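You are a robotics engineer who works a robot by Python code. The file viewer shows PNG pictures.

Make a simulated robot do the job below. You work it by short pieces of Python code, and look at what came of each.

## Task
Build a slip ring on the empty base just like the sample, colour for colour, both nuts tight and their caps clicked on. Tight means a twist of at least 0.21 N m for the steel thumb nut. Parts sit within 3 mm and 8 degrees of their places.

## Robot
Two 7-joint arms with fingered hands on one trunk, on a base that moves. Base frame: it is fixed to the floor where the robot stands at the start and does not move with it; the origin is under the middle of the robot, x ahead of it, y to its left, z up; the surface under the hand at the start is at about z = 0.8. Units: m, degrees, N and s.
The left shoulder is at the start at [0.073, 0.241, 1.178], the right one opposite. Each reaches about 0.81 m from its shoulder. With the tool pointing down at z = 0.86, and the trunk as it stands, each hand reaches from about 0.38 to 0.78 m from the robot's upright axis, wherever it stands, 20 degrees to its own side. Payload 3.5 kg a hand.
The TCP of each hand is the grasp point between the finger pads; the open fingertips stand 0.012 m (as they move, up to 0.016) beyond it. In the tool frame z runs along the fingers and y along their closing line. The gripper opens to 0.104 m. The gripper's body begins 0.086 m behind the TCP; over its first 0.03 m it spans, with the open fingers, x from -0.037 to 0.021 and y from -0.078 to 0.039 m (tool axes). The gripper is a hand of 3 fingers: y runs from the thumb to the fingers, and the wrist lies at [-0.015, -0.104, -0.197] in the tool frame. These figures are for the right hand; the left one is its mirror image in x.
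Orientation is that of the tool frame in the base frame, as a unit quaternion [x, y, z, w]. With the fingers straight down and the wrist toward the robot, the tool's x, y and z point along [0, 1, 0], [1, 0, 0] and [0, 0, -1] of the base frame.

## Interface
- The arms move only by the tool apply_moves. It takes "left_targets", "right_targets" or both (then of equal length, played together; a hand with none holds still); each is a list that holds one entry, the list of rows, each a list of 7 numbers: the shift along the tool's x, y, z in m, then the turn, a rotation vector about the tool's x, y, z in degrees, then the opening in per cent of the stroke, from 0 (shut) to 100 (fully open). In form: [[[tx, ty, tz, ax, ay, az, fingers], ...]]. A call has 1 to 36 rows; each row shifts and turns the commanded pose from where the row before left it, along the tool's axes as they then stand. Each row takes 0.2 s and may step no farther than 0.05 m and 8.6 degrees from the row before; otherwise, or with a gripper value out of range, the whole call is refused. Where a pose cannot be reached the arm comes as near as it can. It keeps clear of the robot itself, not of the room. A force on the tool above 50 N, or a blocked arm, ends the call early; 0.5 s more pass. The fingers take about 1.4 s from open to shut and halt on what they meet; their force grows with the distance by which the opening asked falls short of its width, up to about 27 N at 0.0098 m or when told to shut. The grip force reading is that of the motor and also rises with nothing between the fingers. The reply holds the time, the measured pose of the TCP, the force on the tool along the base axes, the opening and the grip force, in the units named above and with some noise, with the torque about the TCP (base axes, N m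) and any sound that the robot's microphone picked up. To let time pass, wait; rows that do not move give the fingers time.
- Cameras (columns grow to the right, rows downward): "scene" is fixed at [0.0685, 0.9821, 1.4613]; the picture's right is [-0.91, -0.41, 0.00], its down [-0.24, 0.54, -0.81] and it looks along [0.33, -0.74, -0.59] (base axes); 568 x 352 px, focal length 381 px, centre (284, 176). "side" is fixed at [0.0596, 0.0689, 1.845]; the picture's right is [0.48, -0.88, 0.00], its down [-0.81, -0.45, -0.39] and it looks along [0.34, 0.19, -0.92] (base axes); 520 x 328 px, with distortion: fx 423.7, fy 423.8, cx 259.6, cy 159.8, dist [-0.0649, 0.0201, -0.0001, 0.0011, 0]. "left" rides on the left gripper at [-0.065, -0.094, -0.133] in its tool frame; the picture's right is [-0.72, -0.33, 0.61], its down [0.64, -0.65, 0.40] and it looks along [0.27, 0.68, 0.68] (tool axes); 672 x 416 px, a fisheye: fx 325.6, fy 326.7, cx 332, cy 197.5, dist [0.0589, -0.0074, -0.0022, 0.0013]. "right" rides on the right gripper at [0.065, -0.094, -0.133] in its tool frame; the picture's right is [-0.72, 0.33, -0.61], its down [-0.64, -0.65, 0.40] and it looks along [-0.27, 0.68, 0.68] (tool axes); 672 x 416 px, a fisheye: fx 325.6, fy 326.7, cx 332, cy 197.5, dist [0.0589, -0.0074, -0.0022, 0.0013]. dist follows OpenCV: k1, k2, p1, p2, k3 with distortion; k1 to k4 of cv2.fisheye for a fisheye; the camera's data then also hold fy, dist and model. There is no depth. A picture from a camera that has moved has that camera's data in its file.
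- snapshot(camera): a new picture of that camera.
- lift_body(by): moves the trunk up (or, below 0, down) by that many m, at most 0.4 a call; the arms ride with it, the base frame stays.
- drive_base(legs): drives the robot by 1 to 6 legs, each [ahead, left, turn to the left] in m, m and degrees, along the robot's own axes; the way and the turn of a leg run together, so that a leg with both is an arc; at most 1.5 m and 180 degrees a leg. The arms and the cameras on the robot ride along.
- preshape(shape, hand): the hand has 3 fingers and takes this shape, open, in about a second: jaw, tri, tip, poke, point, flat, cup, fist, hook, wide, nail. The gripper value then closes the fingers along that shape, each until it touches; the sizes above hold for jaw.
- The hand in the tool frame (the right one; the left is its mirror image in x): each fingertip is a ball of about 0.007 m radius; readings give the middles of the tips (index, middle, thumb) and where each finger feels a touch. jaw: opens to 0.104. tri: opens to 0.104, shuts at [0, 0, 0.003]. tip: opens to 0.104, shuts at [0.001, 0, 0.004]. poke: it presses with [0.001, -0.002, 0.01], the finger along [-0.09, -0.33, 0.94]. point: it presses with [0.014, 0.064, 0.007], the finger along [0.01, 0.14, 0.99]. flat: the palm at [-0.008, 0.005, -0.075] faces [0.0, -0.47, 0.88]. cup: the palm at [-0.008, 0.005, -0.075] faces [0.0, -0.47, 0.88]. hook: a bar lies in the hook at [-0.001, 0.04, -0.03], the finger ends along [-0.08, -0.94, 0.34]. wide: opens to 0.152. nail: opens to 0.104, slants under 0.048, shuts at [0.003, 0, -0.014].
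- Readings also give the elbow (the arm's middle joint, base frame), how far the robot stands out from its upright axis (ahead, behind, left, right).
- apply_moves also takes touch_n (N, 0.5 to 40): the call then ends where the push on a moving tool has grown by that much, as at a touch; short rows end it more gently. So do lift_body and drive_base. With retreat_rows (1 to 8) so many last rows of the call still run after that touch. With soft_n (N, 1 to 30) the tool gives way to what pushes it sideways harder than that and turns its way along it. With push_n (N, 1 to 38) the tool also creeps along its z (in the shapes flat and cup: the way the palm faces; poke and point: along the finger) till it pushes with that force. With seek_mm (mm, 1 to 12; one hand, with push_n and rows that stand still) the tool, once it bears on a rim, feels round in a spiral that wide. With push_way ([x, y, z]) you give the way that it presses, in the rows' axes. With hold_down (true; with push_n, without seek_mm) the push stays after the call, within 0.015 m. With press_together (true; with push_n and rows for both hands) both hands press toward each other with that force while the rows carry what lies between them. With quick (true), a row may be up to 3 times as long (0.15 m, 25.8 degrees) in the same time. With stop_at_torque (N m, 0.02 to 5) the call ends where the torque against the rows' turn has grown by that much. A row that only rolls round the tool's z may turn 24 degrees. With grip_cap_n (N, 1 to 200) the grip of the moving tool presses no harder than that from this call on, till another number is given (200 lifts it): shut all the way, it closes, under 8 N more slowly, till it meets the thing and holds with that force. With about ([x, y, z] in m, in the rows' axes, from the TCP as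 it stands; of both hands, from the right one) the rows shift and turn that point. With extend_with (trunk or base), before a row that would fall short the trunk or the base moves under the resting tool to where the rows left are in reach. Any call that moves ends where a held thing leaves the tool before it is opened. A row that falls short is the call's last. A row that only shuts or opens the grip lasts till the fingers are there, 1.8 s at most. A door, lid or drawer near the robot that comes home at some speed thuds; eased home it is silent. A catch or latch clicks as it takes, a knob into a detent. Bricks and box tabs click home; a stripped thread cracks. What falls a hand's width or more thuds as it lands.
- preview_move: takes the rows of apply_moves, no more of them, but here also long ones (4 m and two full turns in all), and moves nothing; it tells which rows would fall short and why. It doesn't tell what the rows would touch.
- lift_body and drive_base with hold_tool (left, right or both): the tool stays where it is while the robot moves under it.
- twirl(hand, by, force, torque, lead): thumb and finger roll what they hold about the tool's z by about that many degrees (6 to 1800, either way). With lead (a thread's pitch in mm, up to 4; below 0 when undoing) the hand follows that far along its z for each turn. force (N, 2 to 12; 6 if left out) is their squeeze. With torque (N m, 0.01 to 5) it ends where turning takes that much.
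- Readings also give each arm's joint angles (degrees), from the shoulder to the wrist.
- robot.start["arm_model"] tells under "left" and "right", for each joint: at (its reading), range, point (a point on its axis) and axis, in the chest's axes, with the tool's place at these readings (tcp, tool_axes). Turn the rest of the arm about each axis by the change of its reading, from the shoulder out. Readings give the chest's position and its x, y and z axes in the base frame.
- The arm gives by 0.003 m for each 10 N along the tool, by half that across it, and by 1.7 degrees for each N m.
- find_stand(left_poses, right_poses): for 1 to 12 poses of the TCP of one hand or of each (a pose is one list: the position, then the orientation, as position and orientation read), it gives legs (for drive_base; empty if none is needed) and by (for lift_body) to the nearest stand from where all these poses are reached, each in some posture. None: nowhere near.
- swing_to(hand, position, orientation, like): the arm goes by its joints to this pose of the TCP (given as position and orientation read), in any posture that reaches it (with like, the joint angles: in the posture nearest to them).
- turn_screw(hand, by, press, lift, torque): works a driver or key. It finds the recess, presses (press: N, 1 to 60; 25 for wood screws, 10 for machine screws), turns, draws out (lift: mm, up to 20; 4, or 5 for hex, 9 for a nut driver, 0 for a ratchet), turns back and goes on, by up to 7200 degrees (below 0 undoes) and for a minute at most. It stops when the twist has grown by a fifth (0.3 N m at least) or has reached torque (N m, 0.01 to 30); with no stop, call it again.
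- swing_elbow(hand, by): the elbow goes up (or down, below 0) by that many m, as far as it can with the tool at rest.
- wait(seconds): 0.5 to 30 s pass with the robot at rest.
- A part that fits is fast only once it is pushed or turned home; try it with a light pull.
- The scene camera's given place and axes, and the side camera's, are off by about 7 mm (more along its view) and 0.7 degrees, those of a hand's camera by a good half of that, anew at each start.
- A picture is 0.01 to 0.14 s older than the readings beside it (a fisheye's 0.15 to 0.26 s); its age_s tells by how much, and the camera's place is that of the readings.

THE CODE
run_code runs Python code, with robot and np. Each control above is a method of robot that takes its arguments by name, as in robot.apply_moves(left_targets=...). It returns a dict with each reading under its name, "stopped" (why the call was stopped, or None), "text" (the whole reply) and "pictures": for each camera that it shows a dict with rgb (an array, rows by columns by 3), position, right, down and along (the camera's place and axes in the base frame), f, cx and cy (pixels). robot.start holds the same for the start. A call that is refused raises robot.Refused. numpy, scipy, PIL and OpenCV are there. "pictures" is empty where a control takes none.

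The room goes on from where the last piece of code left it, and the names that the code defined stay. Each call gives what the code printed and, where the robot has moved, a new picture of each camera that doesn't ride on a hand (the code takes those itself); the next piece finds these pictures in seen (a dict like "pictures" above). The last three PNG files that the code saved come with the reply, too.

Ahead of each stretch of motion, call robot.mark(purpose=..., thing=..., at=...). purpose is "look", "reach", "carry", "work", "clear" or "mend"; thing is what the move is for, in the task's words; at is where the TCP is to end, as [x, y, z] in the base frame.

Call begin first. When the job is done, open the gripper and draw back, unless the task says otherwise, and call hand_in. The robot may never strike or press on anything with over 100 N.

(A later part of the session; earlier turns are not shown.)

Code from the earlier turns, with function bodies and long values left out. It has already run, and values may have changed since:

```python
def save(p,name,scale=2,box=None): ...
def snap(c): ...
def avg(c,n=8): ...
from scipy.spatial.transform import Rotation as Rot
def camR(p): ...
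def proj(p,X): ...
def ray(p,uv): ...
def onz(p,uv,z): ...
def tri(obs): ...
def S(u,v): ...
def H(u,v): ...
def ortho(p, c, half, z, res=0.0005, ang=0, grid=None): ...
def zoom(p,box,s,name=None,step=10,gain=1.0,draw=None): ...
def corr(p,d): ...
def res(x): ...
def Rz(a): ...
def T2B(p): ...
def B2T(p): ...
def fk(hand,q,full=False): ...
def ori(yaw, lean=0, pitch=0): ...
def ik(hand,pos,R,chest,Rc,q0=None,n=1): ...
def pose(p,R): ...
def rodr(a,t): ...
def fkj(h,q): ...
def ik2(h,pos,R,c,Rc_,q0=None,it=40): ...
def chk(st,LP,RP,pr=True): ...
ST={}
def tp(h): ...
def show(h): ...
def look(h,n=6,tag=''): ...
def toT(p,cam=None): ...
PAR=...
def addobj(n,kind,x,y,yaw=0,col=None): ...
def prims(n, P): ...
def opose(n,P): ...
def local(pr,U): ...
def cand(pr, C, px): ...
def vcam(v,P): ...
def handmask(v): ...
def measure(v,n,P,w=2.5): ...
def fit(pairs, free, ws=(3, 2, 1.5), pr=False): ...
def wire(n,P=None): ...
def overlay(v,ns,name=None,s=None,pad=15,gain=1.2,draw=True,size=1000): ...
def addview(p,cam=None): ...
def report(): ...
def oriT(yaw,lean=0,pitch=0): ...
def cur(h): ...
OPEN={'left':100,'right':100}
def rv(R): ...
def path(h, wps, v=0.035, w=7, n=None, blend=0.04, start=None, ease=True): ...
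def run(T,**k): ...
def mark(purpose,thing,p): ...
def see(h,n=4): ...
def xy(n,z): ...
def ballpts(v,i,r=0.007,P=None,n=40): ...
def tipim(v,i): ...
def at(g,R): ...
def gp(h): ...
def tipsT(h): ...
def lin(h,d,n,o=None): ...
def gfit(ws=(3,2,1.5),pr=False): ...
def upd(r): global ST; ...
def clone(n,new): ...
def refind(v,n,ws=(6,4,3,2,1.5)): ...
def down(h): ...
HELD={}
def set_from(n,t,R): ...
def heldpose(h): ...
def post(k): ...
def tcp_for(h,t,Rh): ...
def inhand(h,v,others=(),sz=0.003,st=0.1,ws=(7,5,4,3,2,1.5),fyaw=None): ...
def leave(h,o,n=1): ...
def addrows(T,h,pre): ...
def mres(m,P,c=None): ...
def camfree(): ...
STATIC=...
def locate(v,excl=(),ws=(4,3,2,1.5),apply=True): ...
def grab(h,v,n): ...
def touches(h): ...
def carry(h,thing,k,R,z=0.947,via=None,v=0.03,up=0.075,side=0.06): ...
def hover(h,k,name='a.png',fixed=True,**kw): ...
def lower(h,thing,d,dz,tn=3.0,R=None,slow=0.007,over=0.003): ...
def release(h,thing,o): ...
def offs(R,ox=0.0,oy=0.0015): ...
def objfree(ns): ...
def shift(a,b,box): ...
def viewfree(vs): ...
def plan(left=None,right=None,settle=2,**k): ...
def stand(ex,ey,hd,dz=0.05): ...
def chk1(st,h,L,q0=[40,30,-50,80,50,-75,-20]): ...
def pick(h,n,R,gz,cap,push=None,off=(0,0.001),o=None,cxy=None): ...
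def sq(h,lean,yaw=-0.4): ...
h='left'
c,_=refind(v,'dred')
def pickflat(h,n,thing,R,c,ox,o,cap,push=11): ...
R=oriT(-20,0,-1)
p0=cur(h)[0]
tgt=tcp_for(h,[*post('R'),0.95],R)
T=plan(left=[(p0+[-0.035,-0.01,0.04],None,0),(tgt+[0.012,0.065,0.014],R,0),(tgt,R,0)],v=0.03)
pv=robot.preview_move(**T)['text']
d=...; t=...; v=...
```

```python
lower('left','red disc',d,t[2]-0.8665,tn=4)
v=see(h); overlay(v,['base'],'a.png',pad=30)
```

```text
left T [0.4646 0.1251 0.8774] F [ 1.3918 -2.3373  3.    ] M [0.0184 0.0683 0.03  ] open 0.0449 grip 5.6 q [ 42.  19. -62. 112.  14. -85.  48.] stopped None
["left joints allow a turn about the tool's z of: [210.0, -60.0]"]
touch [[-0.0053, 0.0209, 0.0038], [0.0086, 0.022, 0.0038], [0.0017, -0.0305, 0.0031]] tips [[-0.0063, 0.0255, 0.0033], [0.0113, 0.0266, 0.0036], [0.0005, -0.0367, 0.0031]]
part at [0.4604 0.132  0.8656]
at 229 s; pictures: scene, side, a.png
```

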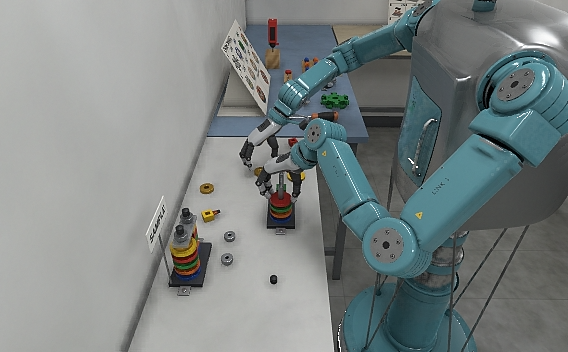

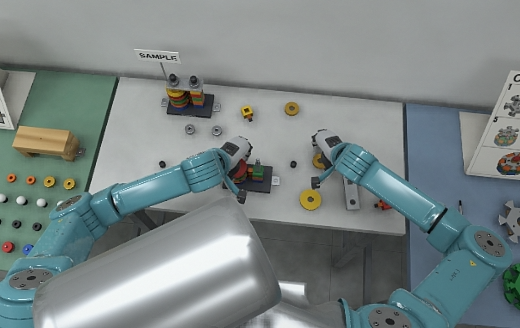

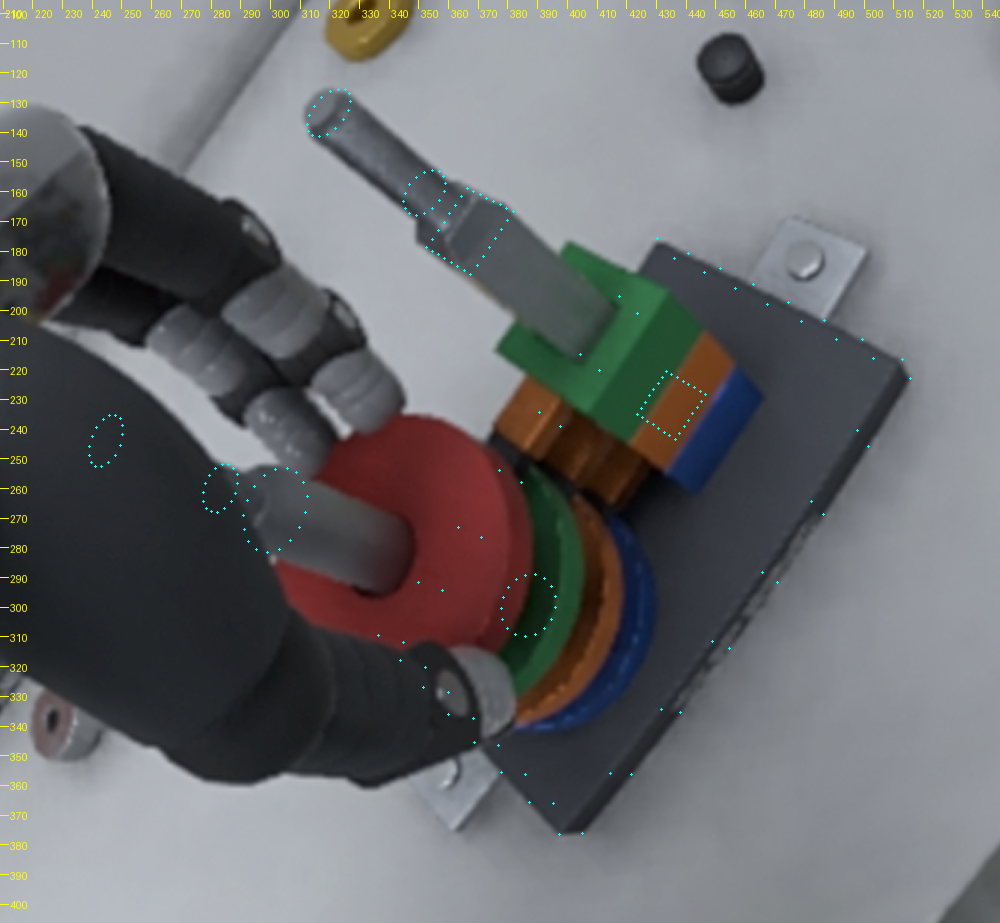

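```python
release('left','red disc',64)
p0,R0=cur('left'); R=oriT(-25,0); tg=np.array([0.45,0.31,0.895]); mark('clear','red disc',tg)
run(plan(left=[(p0+[0.016,0.05,0.022],None,62),(tg,R,46)],v=0.03,blend=0.025,settle=0))
h='right'; v=see(h); locate(v,['r4']); c,_=refind(v,'r4'); print(gp(h))
v=pickflat(h,'r4','brass ring',oriT(20,0),c,0.0015,48,8,7); overlay(v,['hright'],'a.png',pad=30)
vl=see('left'); zoom(vl,(380,0,672,300),3.5,'b.png')
```

```text
left T [0.4631 0.1261 0.8764] F [-0.     -1.5232 -0.4   ] M [-0.021   0.0525  0.03  ] open 0.0676 grip 0.0 q [ 42.  19. -62. 112.  14. -84.  48.] stopped None
["left joints allow a turn about the tool's z of: [210.0, -60.0]"]
left T [0.4501 0.3092 0.892 ] F [-0.0394 -0.0919 -0.5   ] M [ 0.0486  0.0118 -0.01  ] open 0.0483 grip 0.1 q [ 34.  55. -47. 126.  38. -66.  34.] stopped None
["left joints allow a turn about the tool's z of: [210.0, -60.0]"]
view 88 used ['base', 'dyellow', 'r3', 'capR'] bad [] dTCP mm [-1.4 -0.4 -0.4]
r4 seen at [ 0.5235 -0.0823] shift mm [-0.3  0.1] yaw 0.0 n 84 res 0.18
[ 0.521  -0.0836  0.8294]
shift [  3.8   3.4 -21.4]
right T [ 0.5266 -0.0785  0.8145] F [-0.2232 -0.7747  0.3   ] M [ 0.0079  0.0184 -0.05  ] open 0.0498 grip 0.0 q [ 51.  46. -72. 101.  32. -51.  43.] stopped None
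["right joints allow a turn about the tool's z of: [100.0, -130.0]"]
right T [ 0.5264 -0.0768  0.8132] F [-1.6019  0.5778  7.7   ] M [-0.0394  0.2127  0.02  ] open 0.0305 grip 7.1 q [ 51.  46. -71. 101.  32. -50.  43.] stopped None
["right joints allow a turn about the tool's z of: [160.0, -120.0]"]
touch [[0.0062, 0.0167, 0.0062], [-0.01, 0.0149, 0.004], [-0.0007, -0.0284, 0.0072]] tips [[0.006, 0.0187, 0.0036], [-0.0109, 0.0201, 0.0043], [-0.0014, -0.0279, 0.003]]
[[ 0.5419 -0.0647  0.8096]
 [ 0.5491 -0.0801  0.809 ]
 [ 0.5007 -0.0877  0.8101]]
view 89 used ['base', 'dyellow', 'r3', 'capR'] bad [] dTCP mm [-1.   1.1 -0.4]
G [ 0.5254 -0.0756  0.8083]
r4 seen at [ 0.5217 -0.0833] shift mm [-2.  -0.9] yaw 0.0 n 36 res 0.28
in hand [-0.0059 -0.0061  0.0122]
at 237 s; pictures: scene, side, a.png, b.png
```

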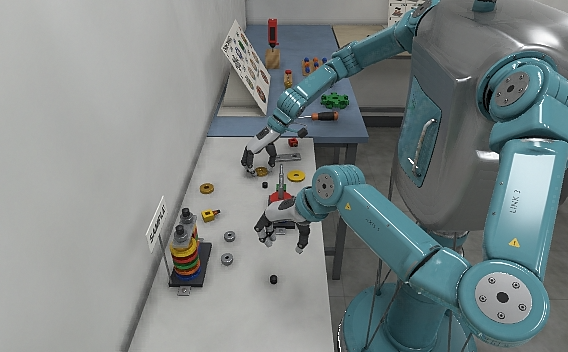

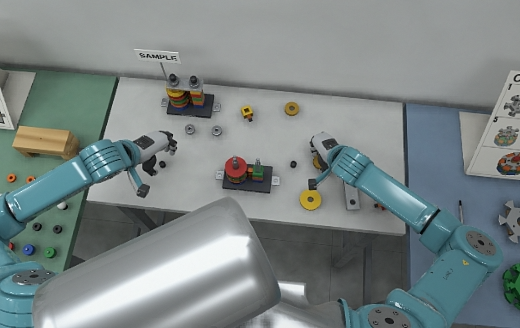

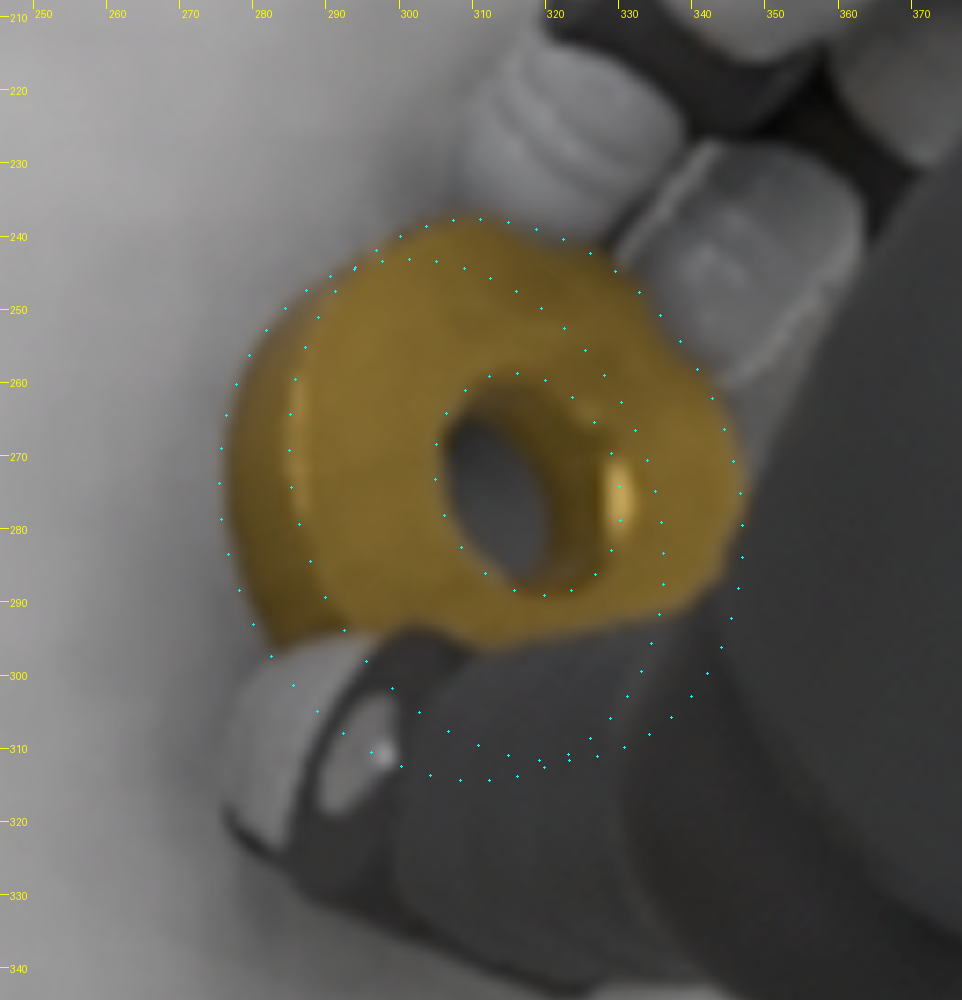

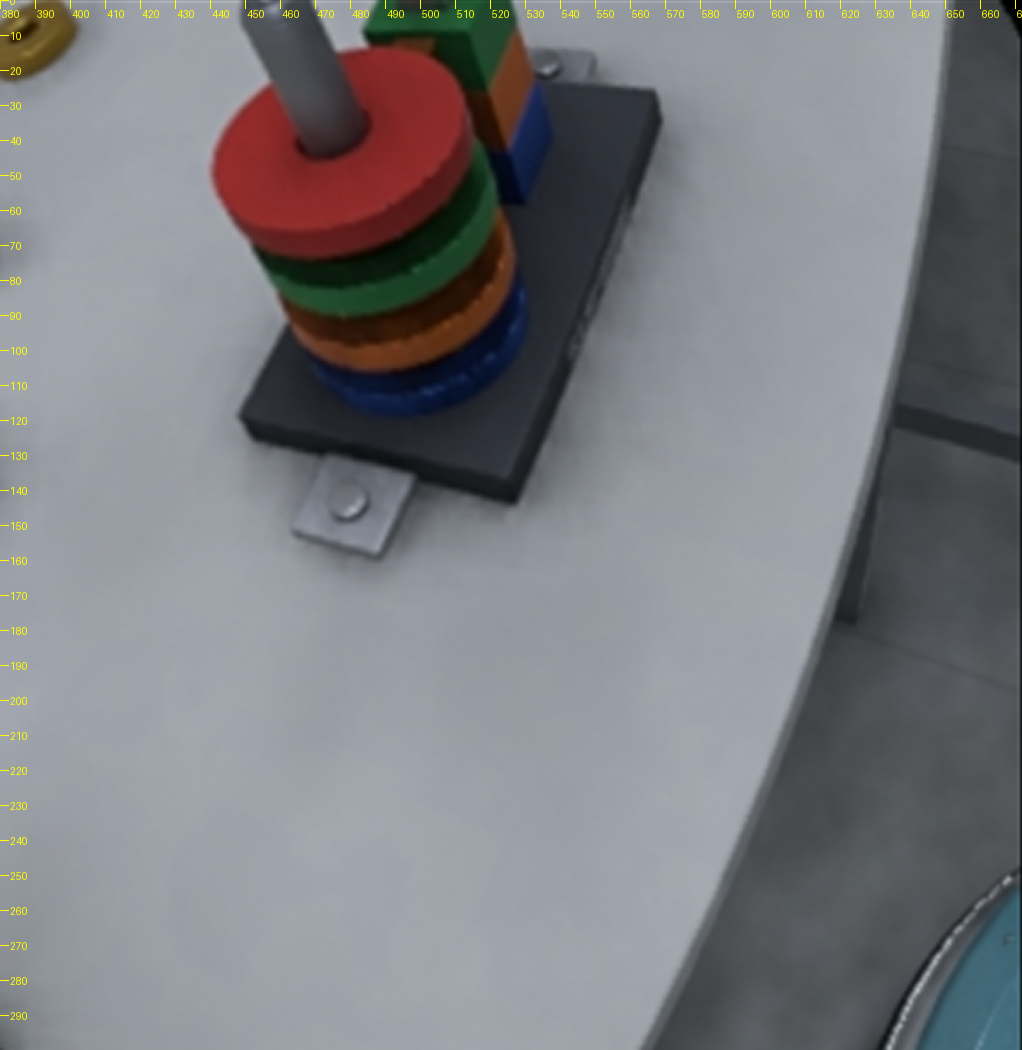

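```python
R=oriT(20,0); p0=cur(h)[0]; tgt=tcp_for(h,[*post('R'),0.948],R); mark('carry','brass ring',tgt)
T=plan(right=[(p0+[0,0,0.06],None,0),(tgt+[0.04,-0.09,0.016],R,0),(tgt,R,0)],v=0.032); run(T)
if ST['stopped'] is None:
    v,d,t=hover('right','R',sz=0.002)
    vsc=addview(avg('scene',4),'scene'); t,_=inhand('right',v,[vsc],ws=(3,2,1.5),sz=0.001); d=post('R')-t[:2]; print(d*1000)
```

```text
right T [0.4636 0.136  0.9557] F [ 0.604  -0.3677 -0.2   ] M [-0.0223 -0.0013 -0.02  ] open 0.0301 grip 7.7 q [ 66.  15. -74. 113.  30. -92.  64.] stopped None
["right joints allow a turn about the tool's z of: [120.0, -210.0]"]
touch [[0.0054, 0.0146, 0.0045], [-0.01, 0.0157, 0.0039], [-0.0018, -0.0226, 0.0032]] tips [[0.006, 0.0187, 0.0036], [-0.0109, 0.0201, 0.0043], [0.0007, -0.0287, 0.0024]]
view 91 used ['base', 'n1', 'n2', 'capL', 'capR'] bad [] dTCP mm [-0.3  0.3 -0.1]
held [0.4599 0.1304 0.943 ] tilt/yaw [ 0.2  2.6 -0.1] sd [1.2, 0.3, 1.4, 34.3, 42.1] [(41, 0.21)]
post - part mm [-1.1  0.3]
held [0.4597 0.1304 0.9433] tilt/yaw [-0.3  2.5 -0.1] sd [0.5, 0.2, 0.5, 26.9, 34.7] [(42, 0.29), (28, 0.15)]
[-0.9852  0.2992]
at 240 s; pictures: scene, side, a.png
```

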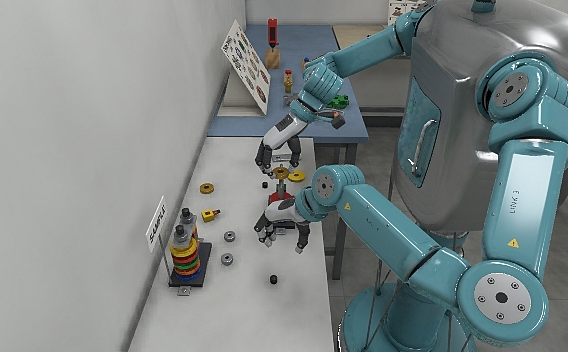

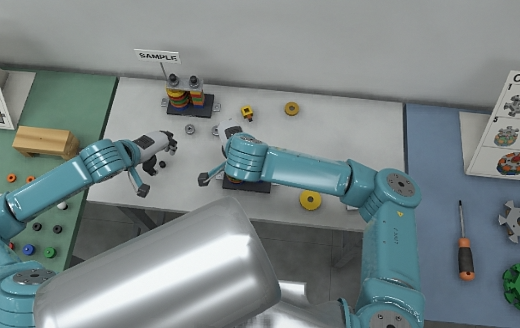

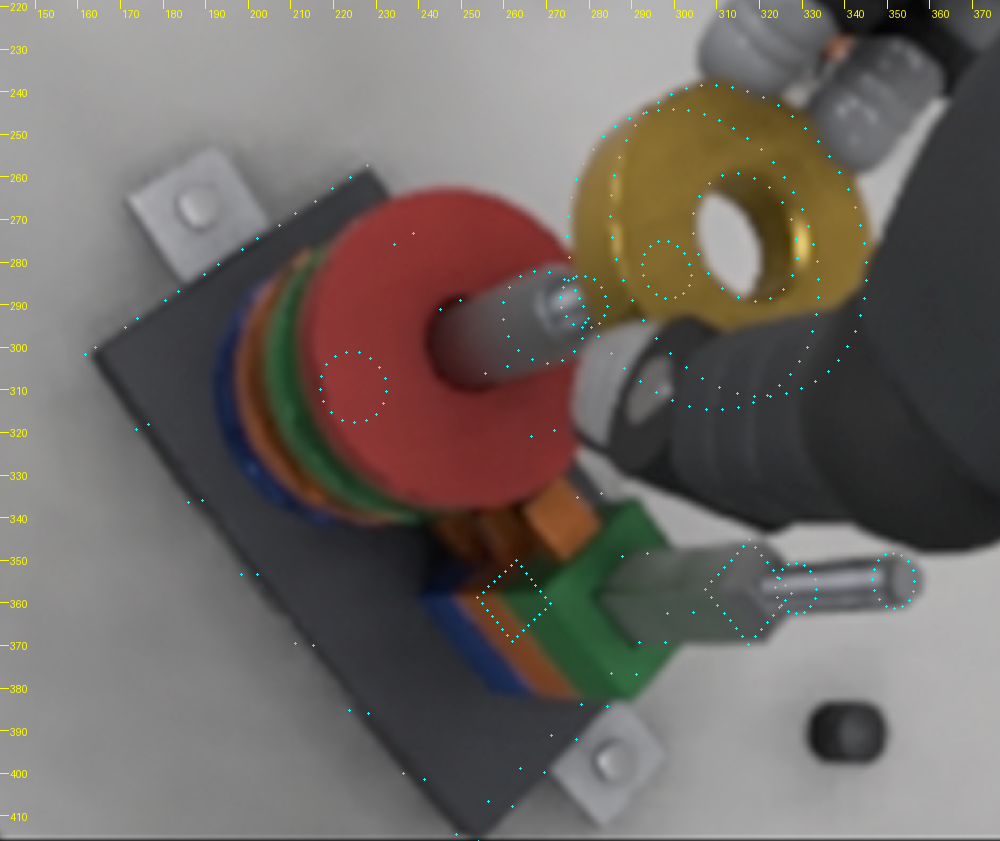

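```python
lower('right','brass ring',d+[-0.0004,0.0002],t[2]-0.8745,tn=4)
z=heldpose(h)[0][2]; vl=see('left'); zoom(vl,(380,0,672,200),4,'b.png')
```

```text
right T [0.4629 0.1368 0.886 ] F [-0.1444  0.1707  1.4   ] M [ 0.0236 -0.021  -0.03  ] open 0.0305 grip 8.6 q [ 59.  16. -79. 108.  22. -83.  64.] stopped stopped in row 20 (right hand): the force on the tool changed by as much as was asked; the commanded pose now lies on the row's line, as far along as the tool got
["right joints allow a turn about the tool's z of: [50.0, -160.0]", "stopped in row 20 (right hand): the force on the tool changed by as much as was asked; the commanded pose now lies on the row's line, as far along as the tool got"]
touch [[0.0054, 0.0152, 0.0045], [-0.0105, 0.0152, 0.0044], [-0.0026, -0.0233, 0.0023]] tips [[0.006, 0.0187, 0.0036], [-0.0109, 0.0201, 0.0043], [0.0007, -0.0287, 0.0024]]
part at [0.4594 0.1308 0.8737]
at 244 s; pictures: scene, side, b.png
```

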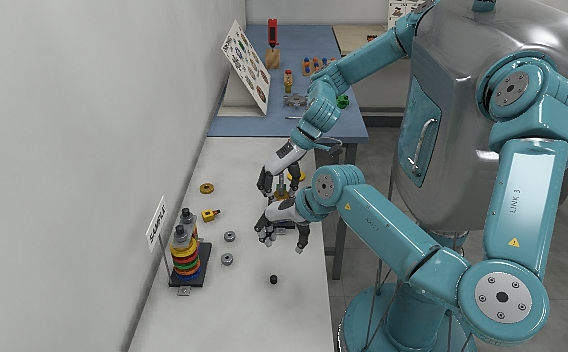

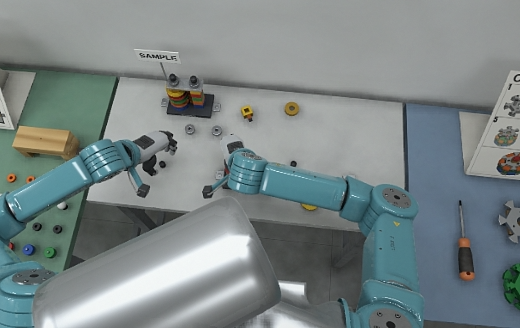

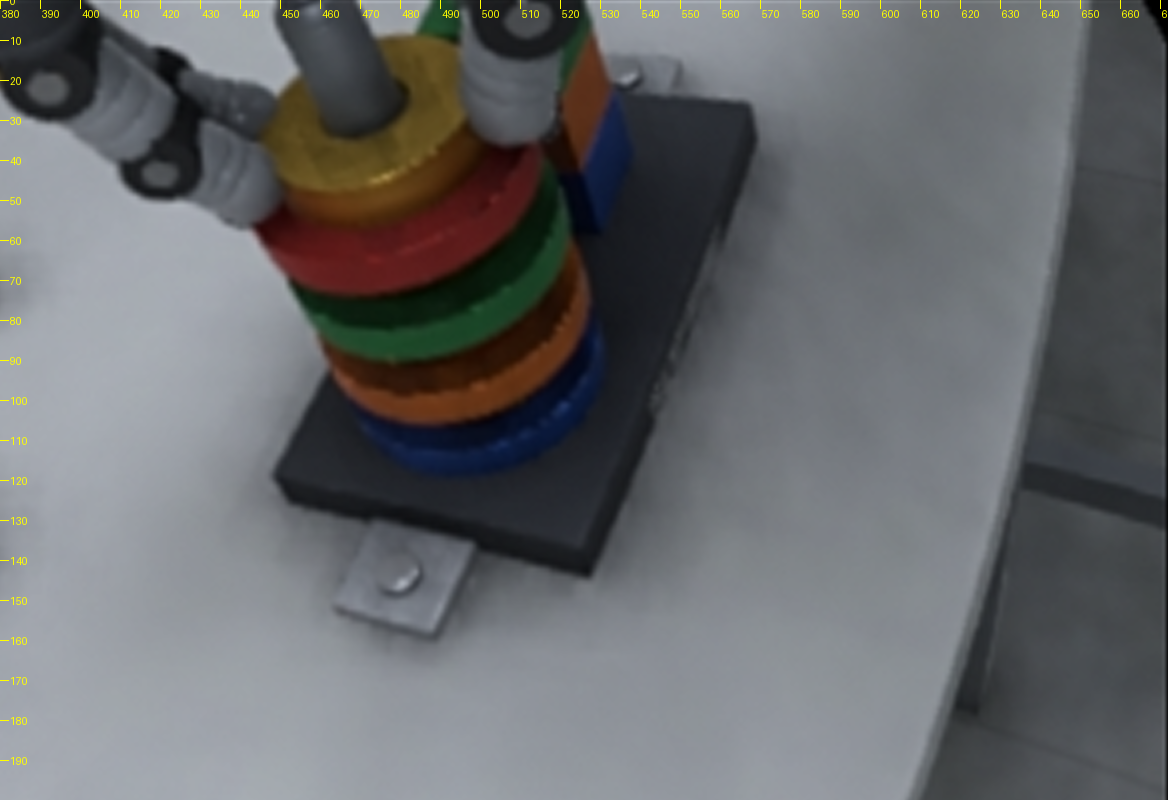

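```python
release('right','brass ring',50)
p0,R0=cur(h); R=oriT(18.8,-10); tg=at(xy('br',0.833),R); mark('reach','red brush block',tg)
T=plan(right=[(p0+[0,0,0.085],None,50),(np.array([0.445,-0.02,0.965]),None,46),(tg+[0,0.01,0.04],R,42),(tg,R,42)],v=0.036,blend=0.025); pv=robot.preview_move(**T)['text']; print(pv)
assert 'every row is in reach' in pv
run(T); v=see(h); locate(v,['br']); c,yw=refind(v,'br'); print(gp(h))
zoom(v,(0,0,450,416),2.6,'a.png',draw=[proj(vcam(v,PAR),wire(n)) for n in STATIC])
```

```text
right T [0.4618 0.1367 0.8853] F [0.6172 0.9323 0.1   ] M [ 0.0053 -0.0131  0.04  ] open 0.0518 grip 0.1 q [ 59.  16. -79. 108.  22. -83.  64.] stopped None
["right joints allow a turn about the tool's z of: [50.0, -160.0]"]
every row is in reach
right fingertips at the last pose, as now bent (base frame): [[0.509, -0.043, 0.836], [0.52, -0.056, 0.833], [0.462, -0.093, 0.836]]
right T [ 0.4186 -0.257   0.8391] F [ 2.0484  0.21   -0.5   ] M [ 0.0013 -0.0223 -0.01  ] open 0.0435 grip 0.1 q [ 37.  84. -67. 109.  74. -20.  12.] stopped None
["right joints allow a turn about the tool's z of: [0.0, 0.0]"]
view 94 used ['dyellow', 'plate', 'capR'] bad [] dTCP mm [0.3 0.7 0. ]
br seen at [ 0.4222 -0.2549] shift mm [-0.1  1.1] yaw 18.3 n 89 res 0.13
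[ 0.4187 -0.2555  0.8347]
at 250 s; pictures: scene, side, a.png
```

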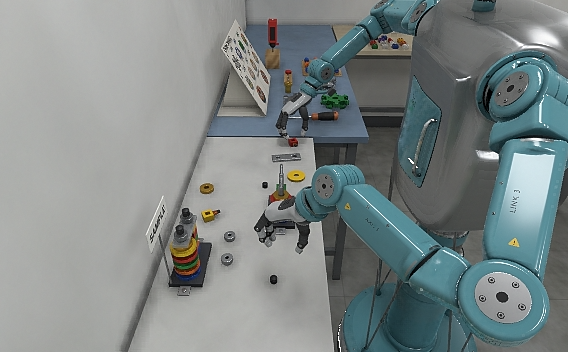

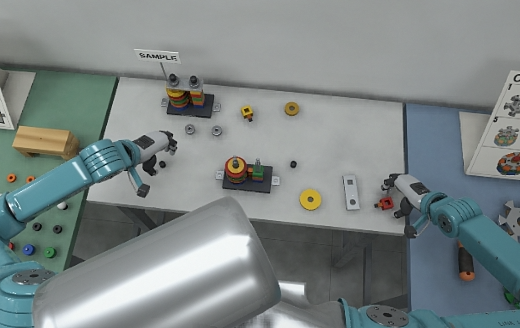

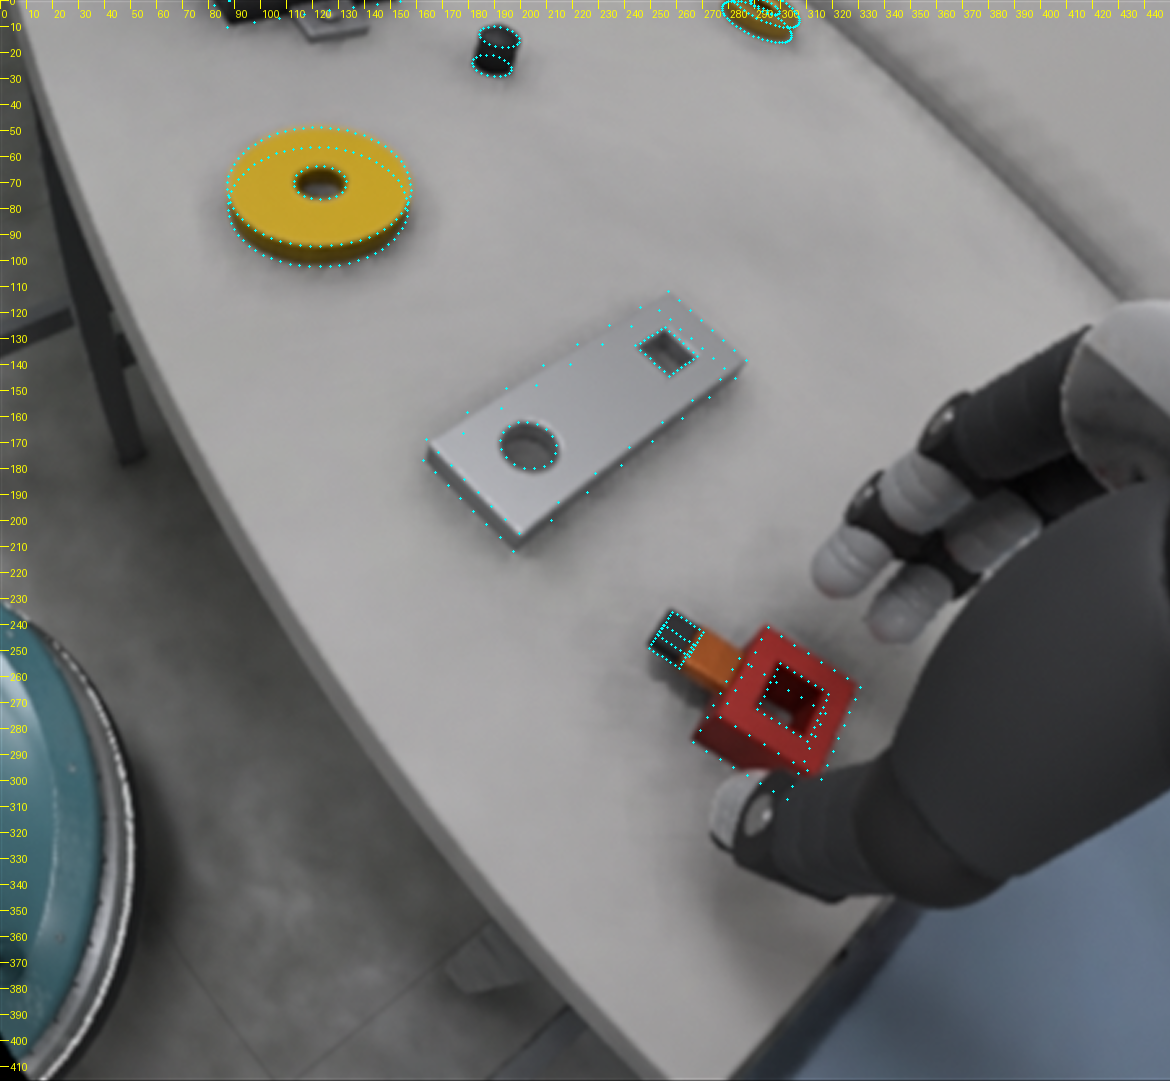

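```python
R=oriT(yw,-10); mark('reach','red brush block',at([*c,0.8133],R))
v=pick('right','br',R,0.8133,10,off=offs(R,0.0012,0.001),cxy=c)
assert ST['right_gripper_force']>5
overlay(v,['hright'],'b.png',pad=30)
R=sq('right',-10)
T=carry('right','red brush block','S',R,up=0.07,side=0.06); pv=robot.preview_move(**T)['text']; print(pv)
assert 'every row is in reach' in pv
run(T); v,d,t=hover('right','S',sz=0.0015)
vsc=addview(avg('scene',6),'scene'); t,_=inhand('right',v,[vsc],sz=0.001,ws=(3,2,1.5)); d=post('S')-t[:2]; print(d*1000)
```

```text
shift [  4.1   2.  -21.4]
right T [ 0.4248 -0.2538  0.8175] F [ 0.4727 -0.4202  0.3   ] M [ 0.0197 -0.0302  0.    ] open 0.0198 grip 10.2 q [ 36.  80. -68. 106.  73. -19.  11.] stopped None
["right joints allow a turn about the tool's z of: [0.0, 0.0]"]
touch [[0.0059, 0.0113, 0.0033], [-0.0113, 0.0108, 0.004], [-0.0004, -0.0137, 0.0035]] tips [[0.0049, 0.0169, 0.0041], [-0.011, 0.0165, 0.004], [0.0001, -0.0189, 0.0032]]
view 95 used ['dyellow', 'plate'] bad [] dTCP mm [0.1 1.3 0.4]
G [ 0.4246 -0.2517  0.8135]
br seen at [ 0.421  -0.2555] shift mm [-1.2  0.5] yaw 15.7 n 40 res 0.14
in hand [-0.0047 -0.0046  0.0167]
every row is in reach
right fingertips at the last pose, as now bent (base frame): [[0.41, 0.265, 0.961], [0.416, 0.25, 0.959], [0.38, 0.245, 0.962]]
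right T [0.4655 0.0753 0.9643] F [ 0.2626 -0.6565 -0.5   ] M [-0.0013  0.0223  0.02  ] open 0.02 grip 9.6 q [ 61.  27. -69. 123.  30. -93.  80.] stopped None
["right joints allow a turn about the tool's z of: [90.0, -240.0]"]
touch [[0.0057, 0.0121, 0.0044], [-0.0111, 0.0111, 0.0047], [-0.0005, -0.0145, 0.0024]] tips [[0.0064, 0.0167, 0.0034], [-0.011, 0.0165, 0.004], [0.0003, -0.0206, 0.0039]]
view 96 used ['base', 'n1', 'n2', 'by', 'capL'] bad [] dTCP mm [-0.5 -0.5 -0.1]
held [0.461  0.0746 0.9477] tilt/yaw [ 2.  -0.4 -0.2] sd [0.8, 0.3, 1.0, 26.0, 34.6, 20.6] [(44, 0.14)]
post - part mm [-2.7  2. ]
held [0.4611 0.0746 0.9476] tilt/yaw [2.2 0.5 0.4] sd [0.7, 0.3, 0.5, 20.1, 39.7, 17.4] [(44, 0.15), (31, 0.34)]
[-2.7487  2.0084]
at 256 s; pictures: scene, side, b.png, a.png
```

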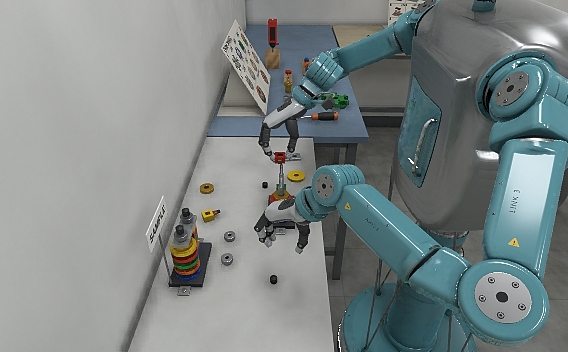

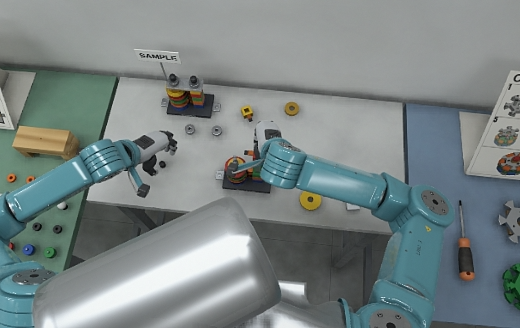

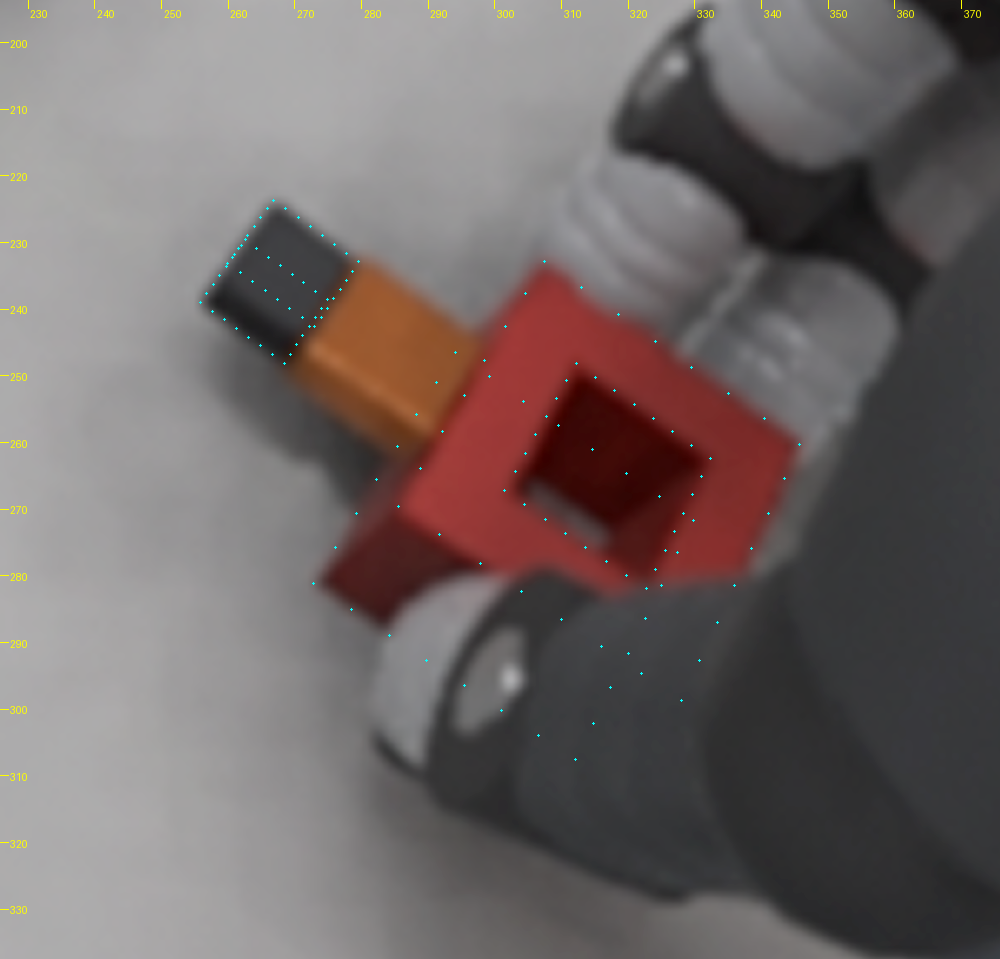

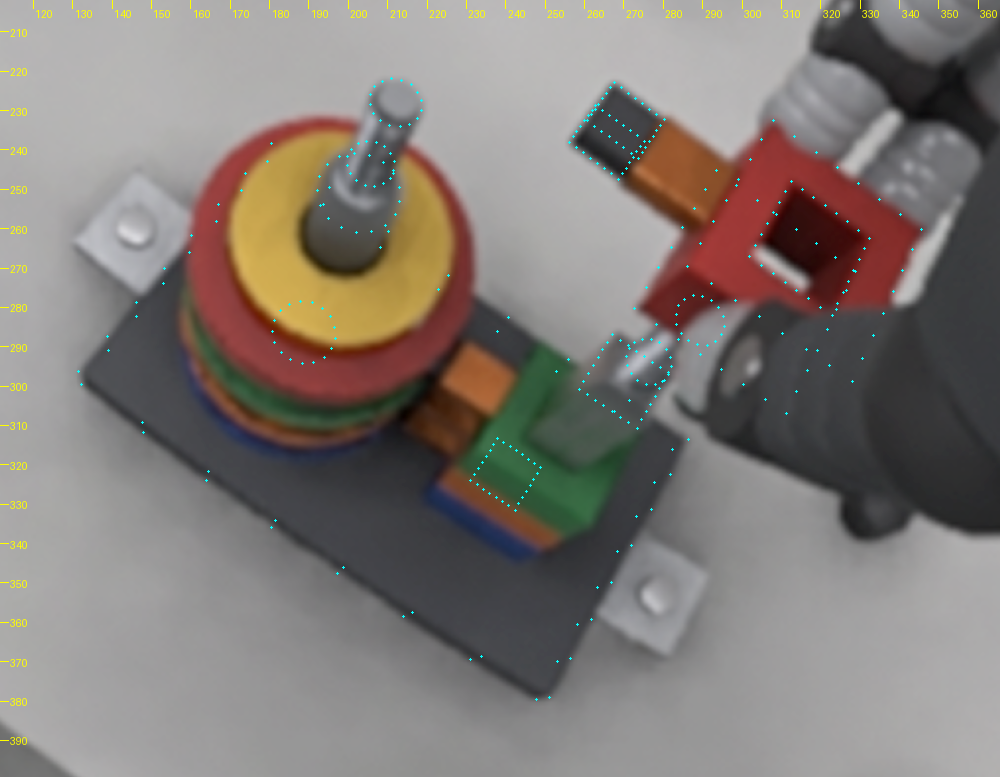

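```python
Rn=Rot.from_euler('xz',[-1,-0.5],degrees=True).as_matrix()@cur(h)[1]
lower('right','red brush block',d-[0.0003,0.0002],t[2]-0.8665,tn=4.5,R=Rn)
v=see(h); overlay(v,['base'],'a.png',pad=20)
```

```text
right T [0.4618 0.0769 0.8829] F [-0.2757  0.8798  1.3   ] M [ 0.0118  0.0276 -0.01  ] open 0.0208 grip 10.0 q [ 54.  27. -76. 116.  19. -84.  81.] stopped stopped in row 23 (right hand): the force on the tool changed by as much as was asked; the commanded pose now lies on the row's line, as far along as the tool got
["right joints allow a turn about the tool's z of: [100.0, -230.0]", "stopped in row 23 (right hand): the force on the tool changed by as much as was asked; the commanded pose now lies on the row's line, as far along as the tool got"]
touch [[0.006, 0.0123, 0.0042], [-0.0106, 0.0107, 0.0041], [-0.0004, -0.0151, 0.0025]] tips [[0.0064, 0.016, 0.004], [-0.011, 0.0165, 0.004], [0.0003, -0.0206, 0.0039]]
part at [0.4579 0.0764 0.8663]
at 262 s; pictures: scene, side, a.png
```

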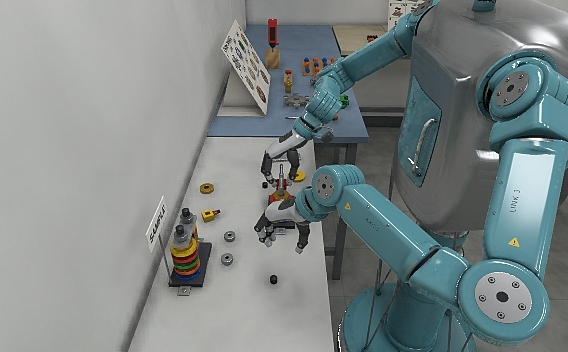

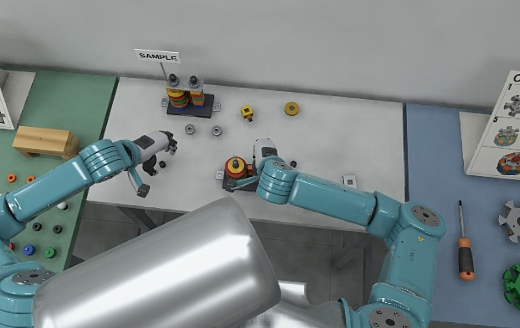

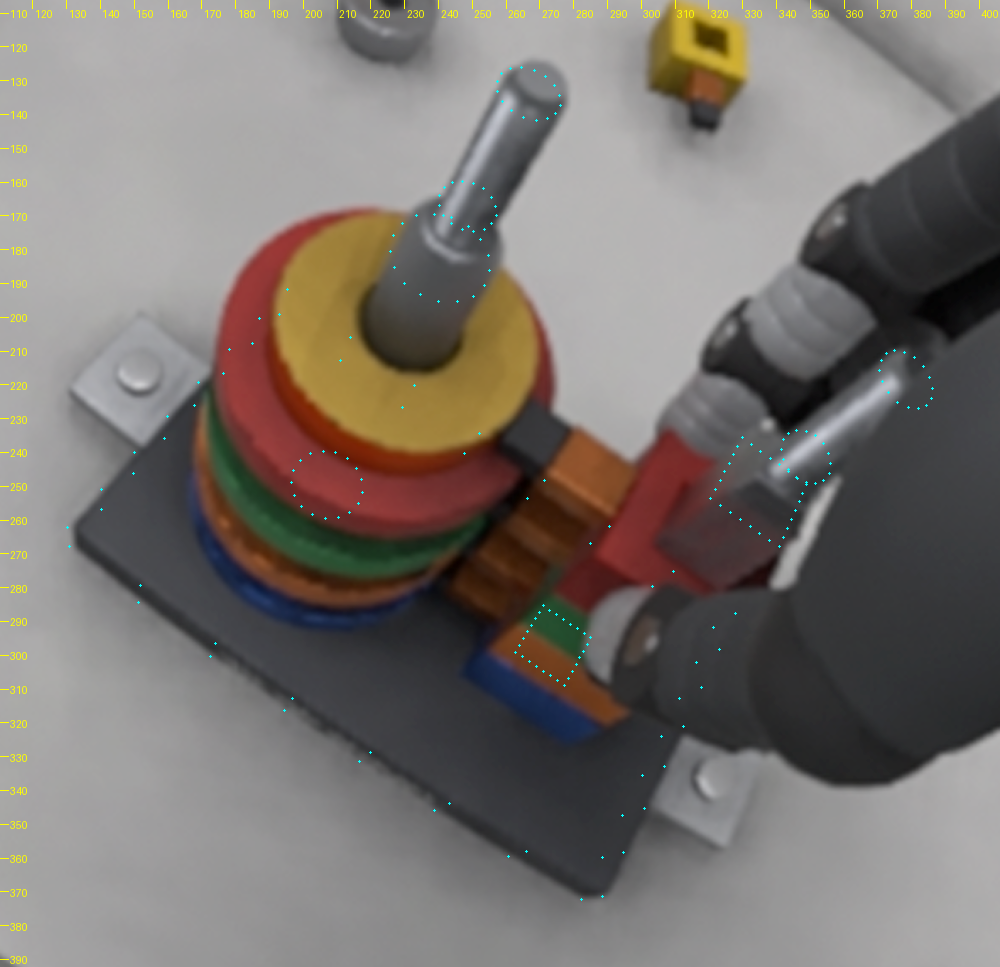

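```python
release('right','red brush block',42)
p0,R0=cur(h); R=oriT(20,0,-1); tg=at(xy('dyellow',0.826),R); mark('reach','yellow disc',tg)
T=plan(right=[(p0+[0,-0.06,0.012],None,50),(tg+[0,0.005,0.035],R,65),(tg,R,66)],v=0.03,blend=0.025); pv=robot.preview_move(**T)['text']; print(pv)
assert 'every row is in reach' in pv
run(T); v=see(h); locate(v,['dyellow']); c,yw=refind(v,'dyellow'); print(gp(h))
assert np.linalg.norm(c-xy('dyellow',0)[:2])<0.003
def pickflat(h,n,thing,R,c,ox,o,cap,push=11,oy=0.0):
    tg=at(np.r_[c+offs(R,ox,oy),0.8080],R); p0=cur(h)[0]; mark('reach',thing,tg); print('shift',((tg-p0)*1000).round(1))
    rows=path(h,[(np.r_[tg[:2],p0[2]-0.5*(p0[2]-tg[2])],R,o),(tg,R,o)],v=0.006,blend=0.003)[0]
    run({h+'_targets':[rows]})
    run({h+'_targets':[[[0]*6+[o]]*2+[[0]*7]*8]},push_n=push,push_way=down(h),grip_cap_n=cap); touches(h); print(tipsT(h))
    v=see(h); locate(v,[n]); print('G',gp(h)); grab(h,v,n); return v
v=pickflat(h,'dyellow','yellow disc',R,c,0.0008,61,8,12,oy=0.001); overlay(v,['hright'],'a.png',pad=30)
```

```text
right T [0.4618 0.077  0.8825] F [ 0.1838 -0.0788 -0.3   ] M [-0.0053  0.0131  0.04  ] open 0.042 grip 0.2 q [ 54.  27. -76. 116.  19. -84.  81.] stopped None
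["right joints allow a turn about the tool's z of: [100.0, -230.0]"]
every row is in reach
right fingertips at the last pose, as now bent (base frame): [[0.421, 0.131, 0.827], [0.434, 0.119, 0.827], [0.383, 0.087, 0.827]]
right T [ 0.4145 -0.0606  0.8324] F [-0.499   0.1051 -0.9   ] M [-0.0144  0.0171  0.02  ] open 0.0682 grip 0.1 q [ 47.  56. -80. 126.  17. -60.  62.] stopped None
["right joints allow a turn about the tool's z of: [110.0, -230.0]"]
view 99 used ['base', 'r3', 'by', 'plate', 'capR'] bad [] dTCP mm [-0.3  0.5 -0.4]
dyellow seen at [ 0.4153 -0.0622] shift mm [0.1 0.1] yaw 0.0 n 75 res 0.25
[ 0.4143 -0.06    0.8275]
shift [  1.7  -1.1 -19.5]
right T [ 0.4162 -0.061   0.8123] F [0.2232 0.0131 2.    ] M [-0.0223  0.151  -0.02  ] open 0.0644 grip 0.0 q [ 45.  55. -80. 123.  14. -58.  63.] stopped None
["right joints allow a turn about the tool's z of: [70.0, -40.0]"]
right T [ 0.4172 -0.061   0.8117] F [ 0.5121  0.4333 12.4   ] M [-0.1287  0.4359  0.02  ] open 0.0441 grip 8.5 q [ 45.  54. -80. 123.  14. -58.  63.] stopped None
["right joints allow a turn about the tool's z of: [70.0, -40.0]"]
touch [[0.0069, 0.0188, 0.0058], [-0.0074, 0.0167, 0.005], [0.0023, -0.0426, 0.0085]] tips [[0.006, 0.0218, 0.0035], [-0.0118, 0.0216, 0.004], [-0.0014, -0.041, 0.0033]]
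[[ 0.4358 -0.048   0.8085]
 [ 0.4416 -0.0648  0.808 ]
 [ 0.3791 -0.076   0.8078]]
view 100 used ['base', 'r3', 'by', 'plate', 'capR'] bad [] dTCP mm [1.8 1.5 0.4]
G [ 0.4191 -0.0594  0.8076]
dyellow seen at [ 0.4063 -0.064 ] shift mm [-8.8 -1.7] yaw 0.0 n 65 res 0.31
in hand [-0.     -0.0137  0.0113]
at 270 s; pictures: scene, side, a.png
```

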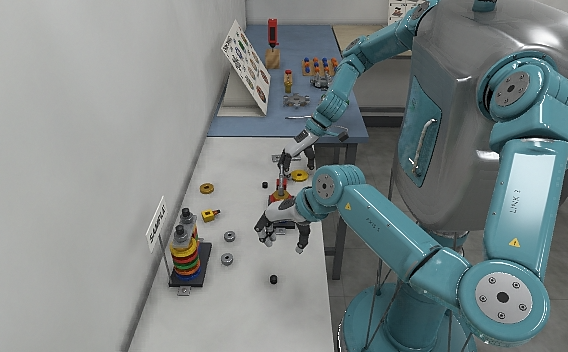

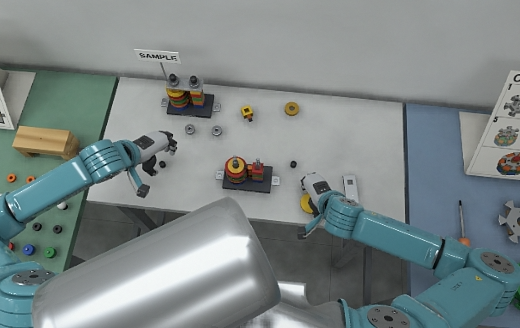

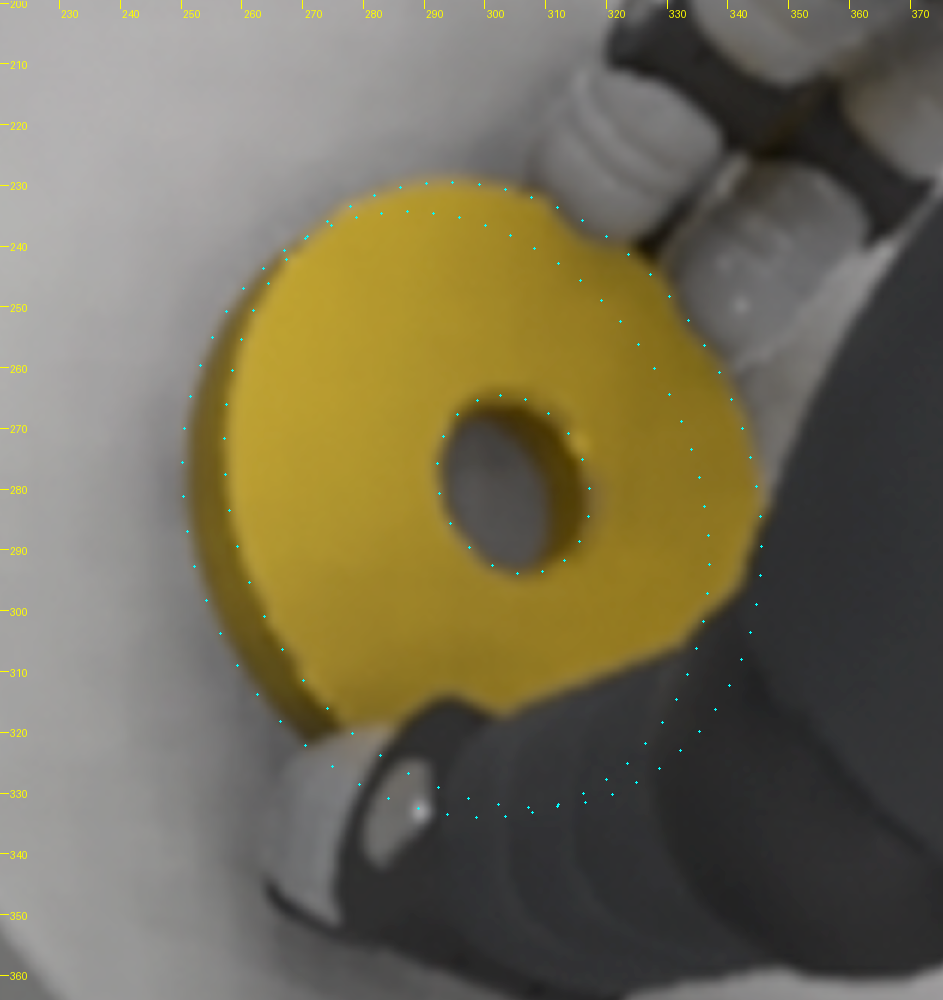

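```python
mark('carry','yellow disc',cur(h)[0]+[0,0,0.012])
run({'right_targets':[lin(h,[0,0,0.016],3)+[[0]*7]]},grip_cap_n=6); touches(h)
v=see(h); inhand(h,v,sz=0.001); print(HELD[h][0]); overlay(v,['hright'],'b.png',pad=30)
tc=ST['right_touch']; assert all(x is not None and x[2]<0.0058 for x in tc)
R=oriT(20,0,-1); p0=cur(h)[0]; tgt=tcp_for(h,[*post('R'),0.95],R); mark('carry','yellow disc',tgt)
T=plan(right=[(p0+[0.005,0,0.07],None,0),(tgt+[0,-0.12,0.012],R,0),(tgt+[0,-0.04,0.012],R,0),(tgt,R,0)],v=0.032); pv=robot.preview_move(**T)['text']; print(pv)
assert 'every row is in reach' in pv
run(T)
if ST['stopped'] is None:
    v,d,t=hover('right','R',sz=0.002)
    vsc=addview(avg('scene',4),'scene'); t,_=inhand('right',v,[vsc],ws=(3,2,1.5),sz=0.001); d=post('R')-t[:2]; print(d*1000)
```

```text
right T [ 0.4165 -0.0626  0.8233] F [ 0.7878 -0.4465  0.2   ] M [ 0.    0.   -0.01] open 0.0425 grip 6.0 q [ 45.  55. -79. 125.  15. -59.  63.] stopped None
["right joints allow a turn about the tool's z of: [70.0, -50.0]"]
touch [[0.0055, 0.0169, 0.004], [-0.0086, 0.0166, 0.0041], [-0.0004, -0.0349, 0.0041]] tips [[0.006, 0.0218, 0.0035], [-0.0118, 0.0216, 0.004], [-0.0002, -0.04, 0.0026]]
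held [ 0.4063 -0.0657  0.8112] tilt/yaw [-0.6 -0.6 -0. ] sd [0.6, 0.1, 0.7, 20.9, 17.4] [(61, 0.24)]
[ 0.0005 -0.0108  0.0119]
every row is in reach
right fingertips at the last pose, as now bent (base frame): [[0.389, 0.328, 0.958], [0.4, 0.315, 0.958], [0.348, 0.281, 0.957]]
right T [0.4684 0.1352 0.9616] F [-1.405   0.2758 -0.4   ] M [ 0.0144 -0.0171 -0.02  ] open 0.0422 grip 6.4 q [ 68.  17. -76. 113.  32. -90.  65.] stopped None
["right joints allow a turn about the tool's z of: [120.0, -210.0]"]
touch [[0.0055, 0.0177, 0.0048], [-0.0085, 0.0166, 0.0032], [-0.0001, -0.035, 0.0038]] tips [[0.006, 0.0218, 0.0035], [-0.0112, 0.0202, 0.004], [-0.0002, -0.04, 0.0026]]
view 102 used ['base', 'n1', 'n2', 'capL', 'capR'] bad [] dTCP mm [0.2 0.6 0.8]
held [0.4578 0.1317 0.9482] tilt/yaw [-0.8 -2.2  0.5] sd [0.7, 0.2, 1.0, 25.7, 21.7] [(62, 0.3)]
post - part mm [ 1. -1.]
held [0.4575 0.1316 0.9486] tilt/yaw [-1.6 -2.   0.5] sd [0.3, 0.1, 0.4, 18.5, 16.2] [(63, 0.24), (37, 0.21)]
[ 1.2003 -0.957 ]
at 274 s; pictures: scene, side, b.png, a.png
```

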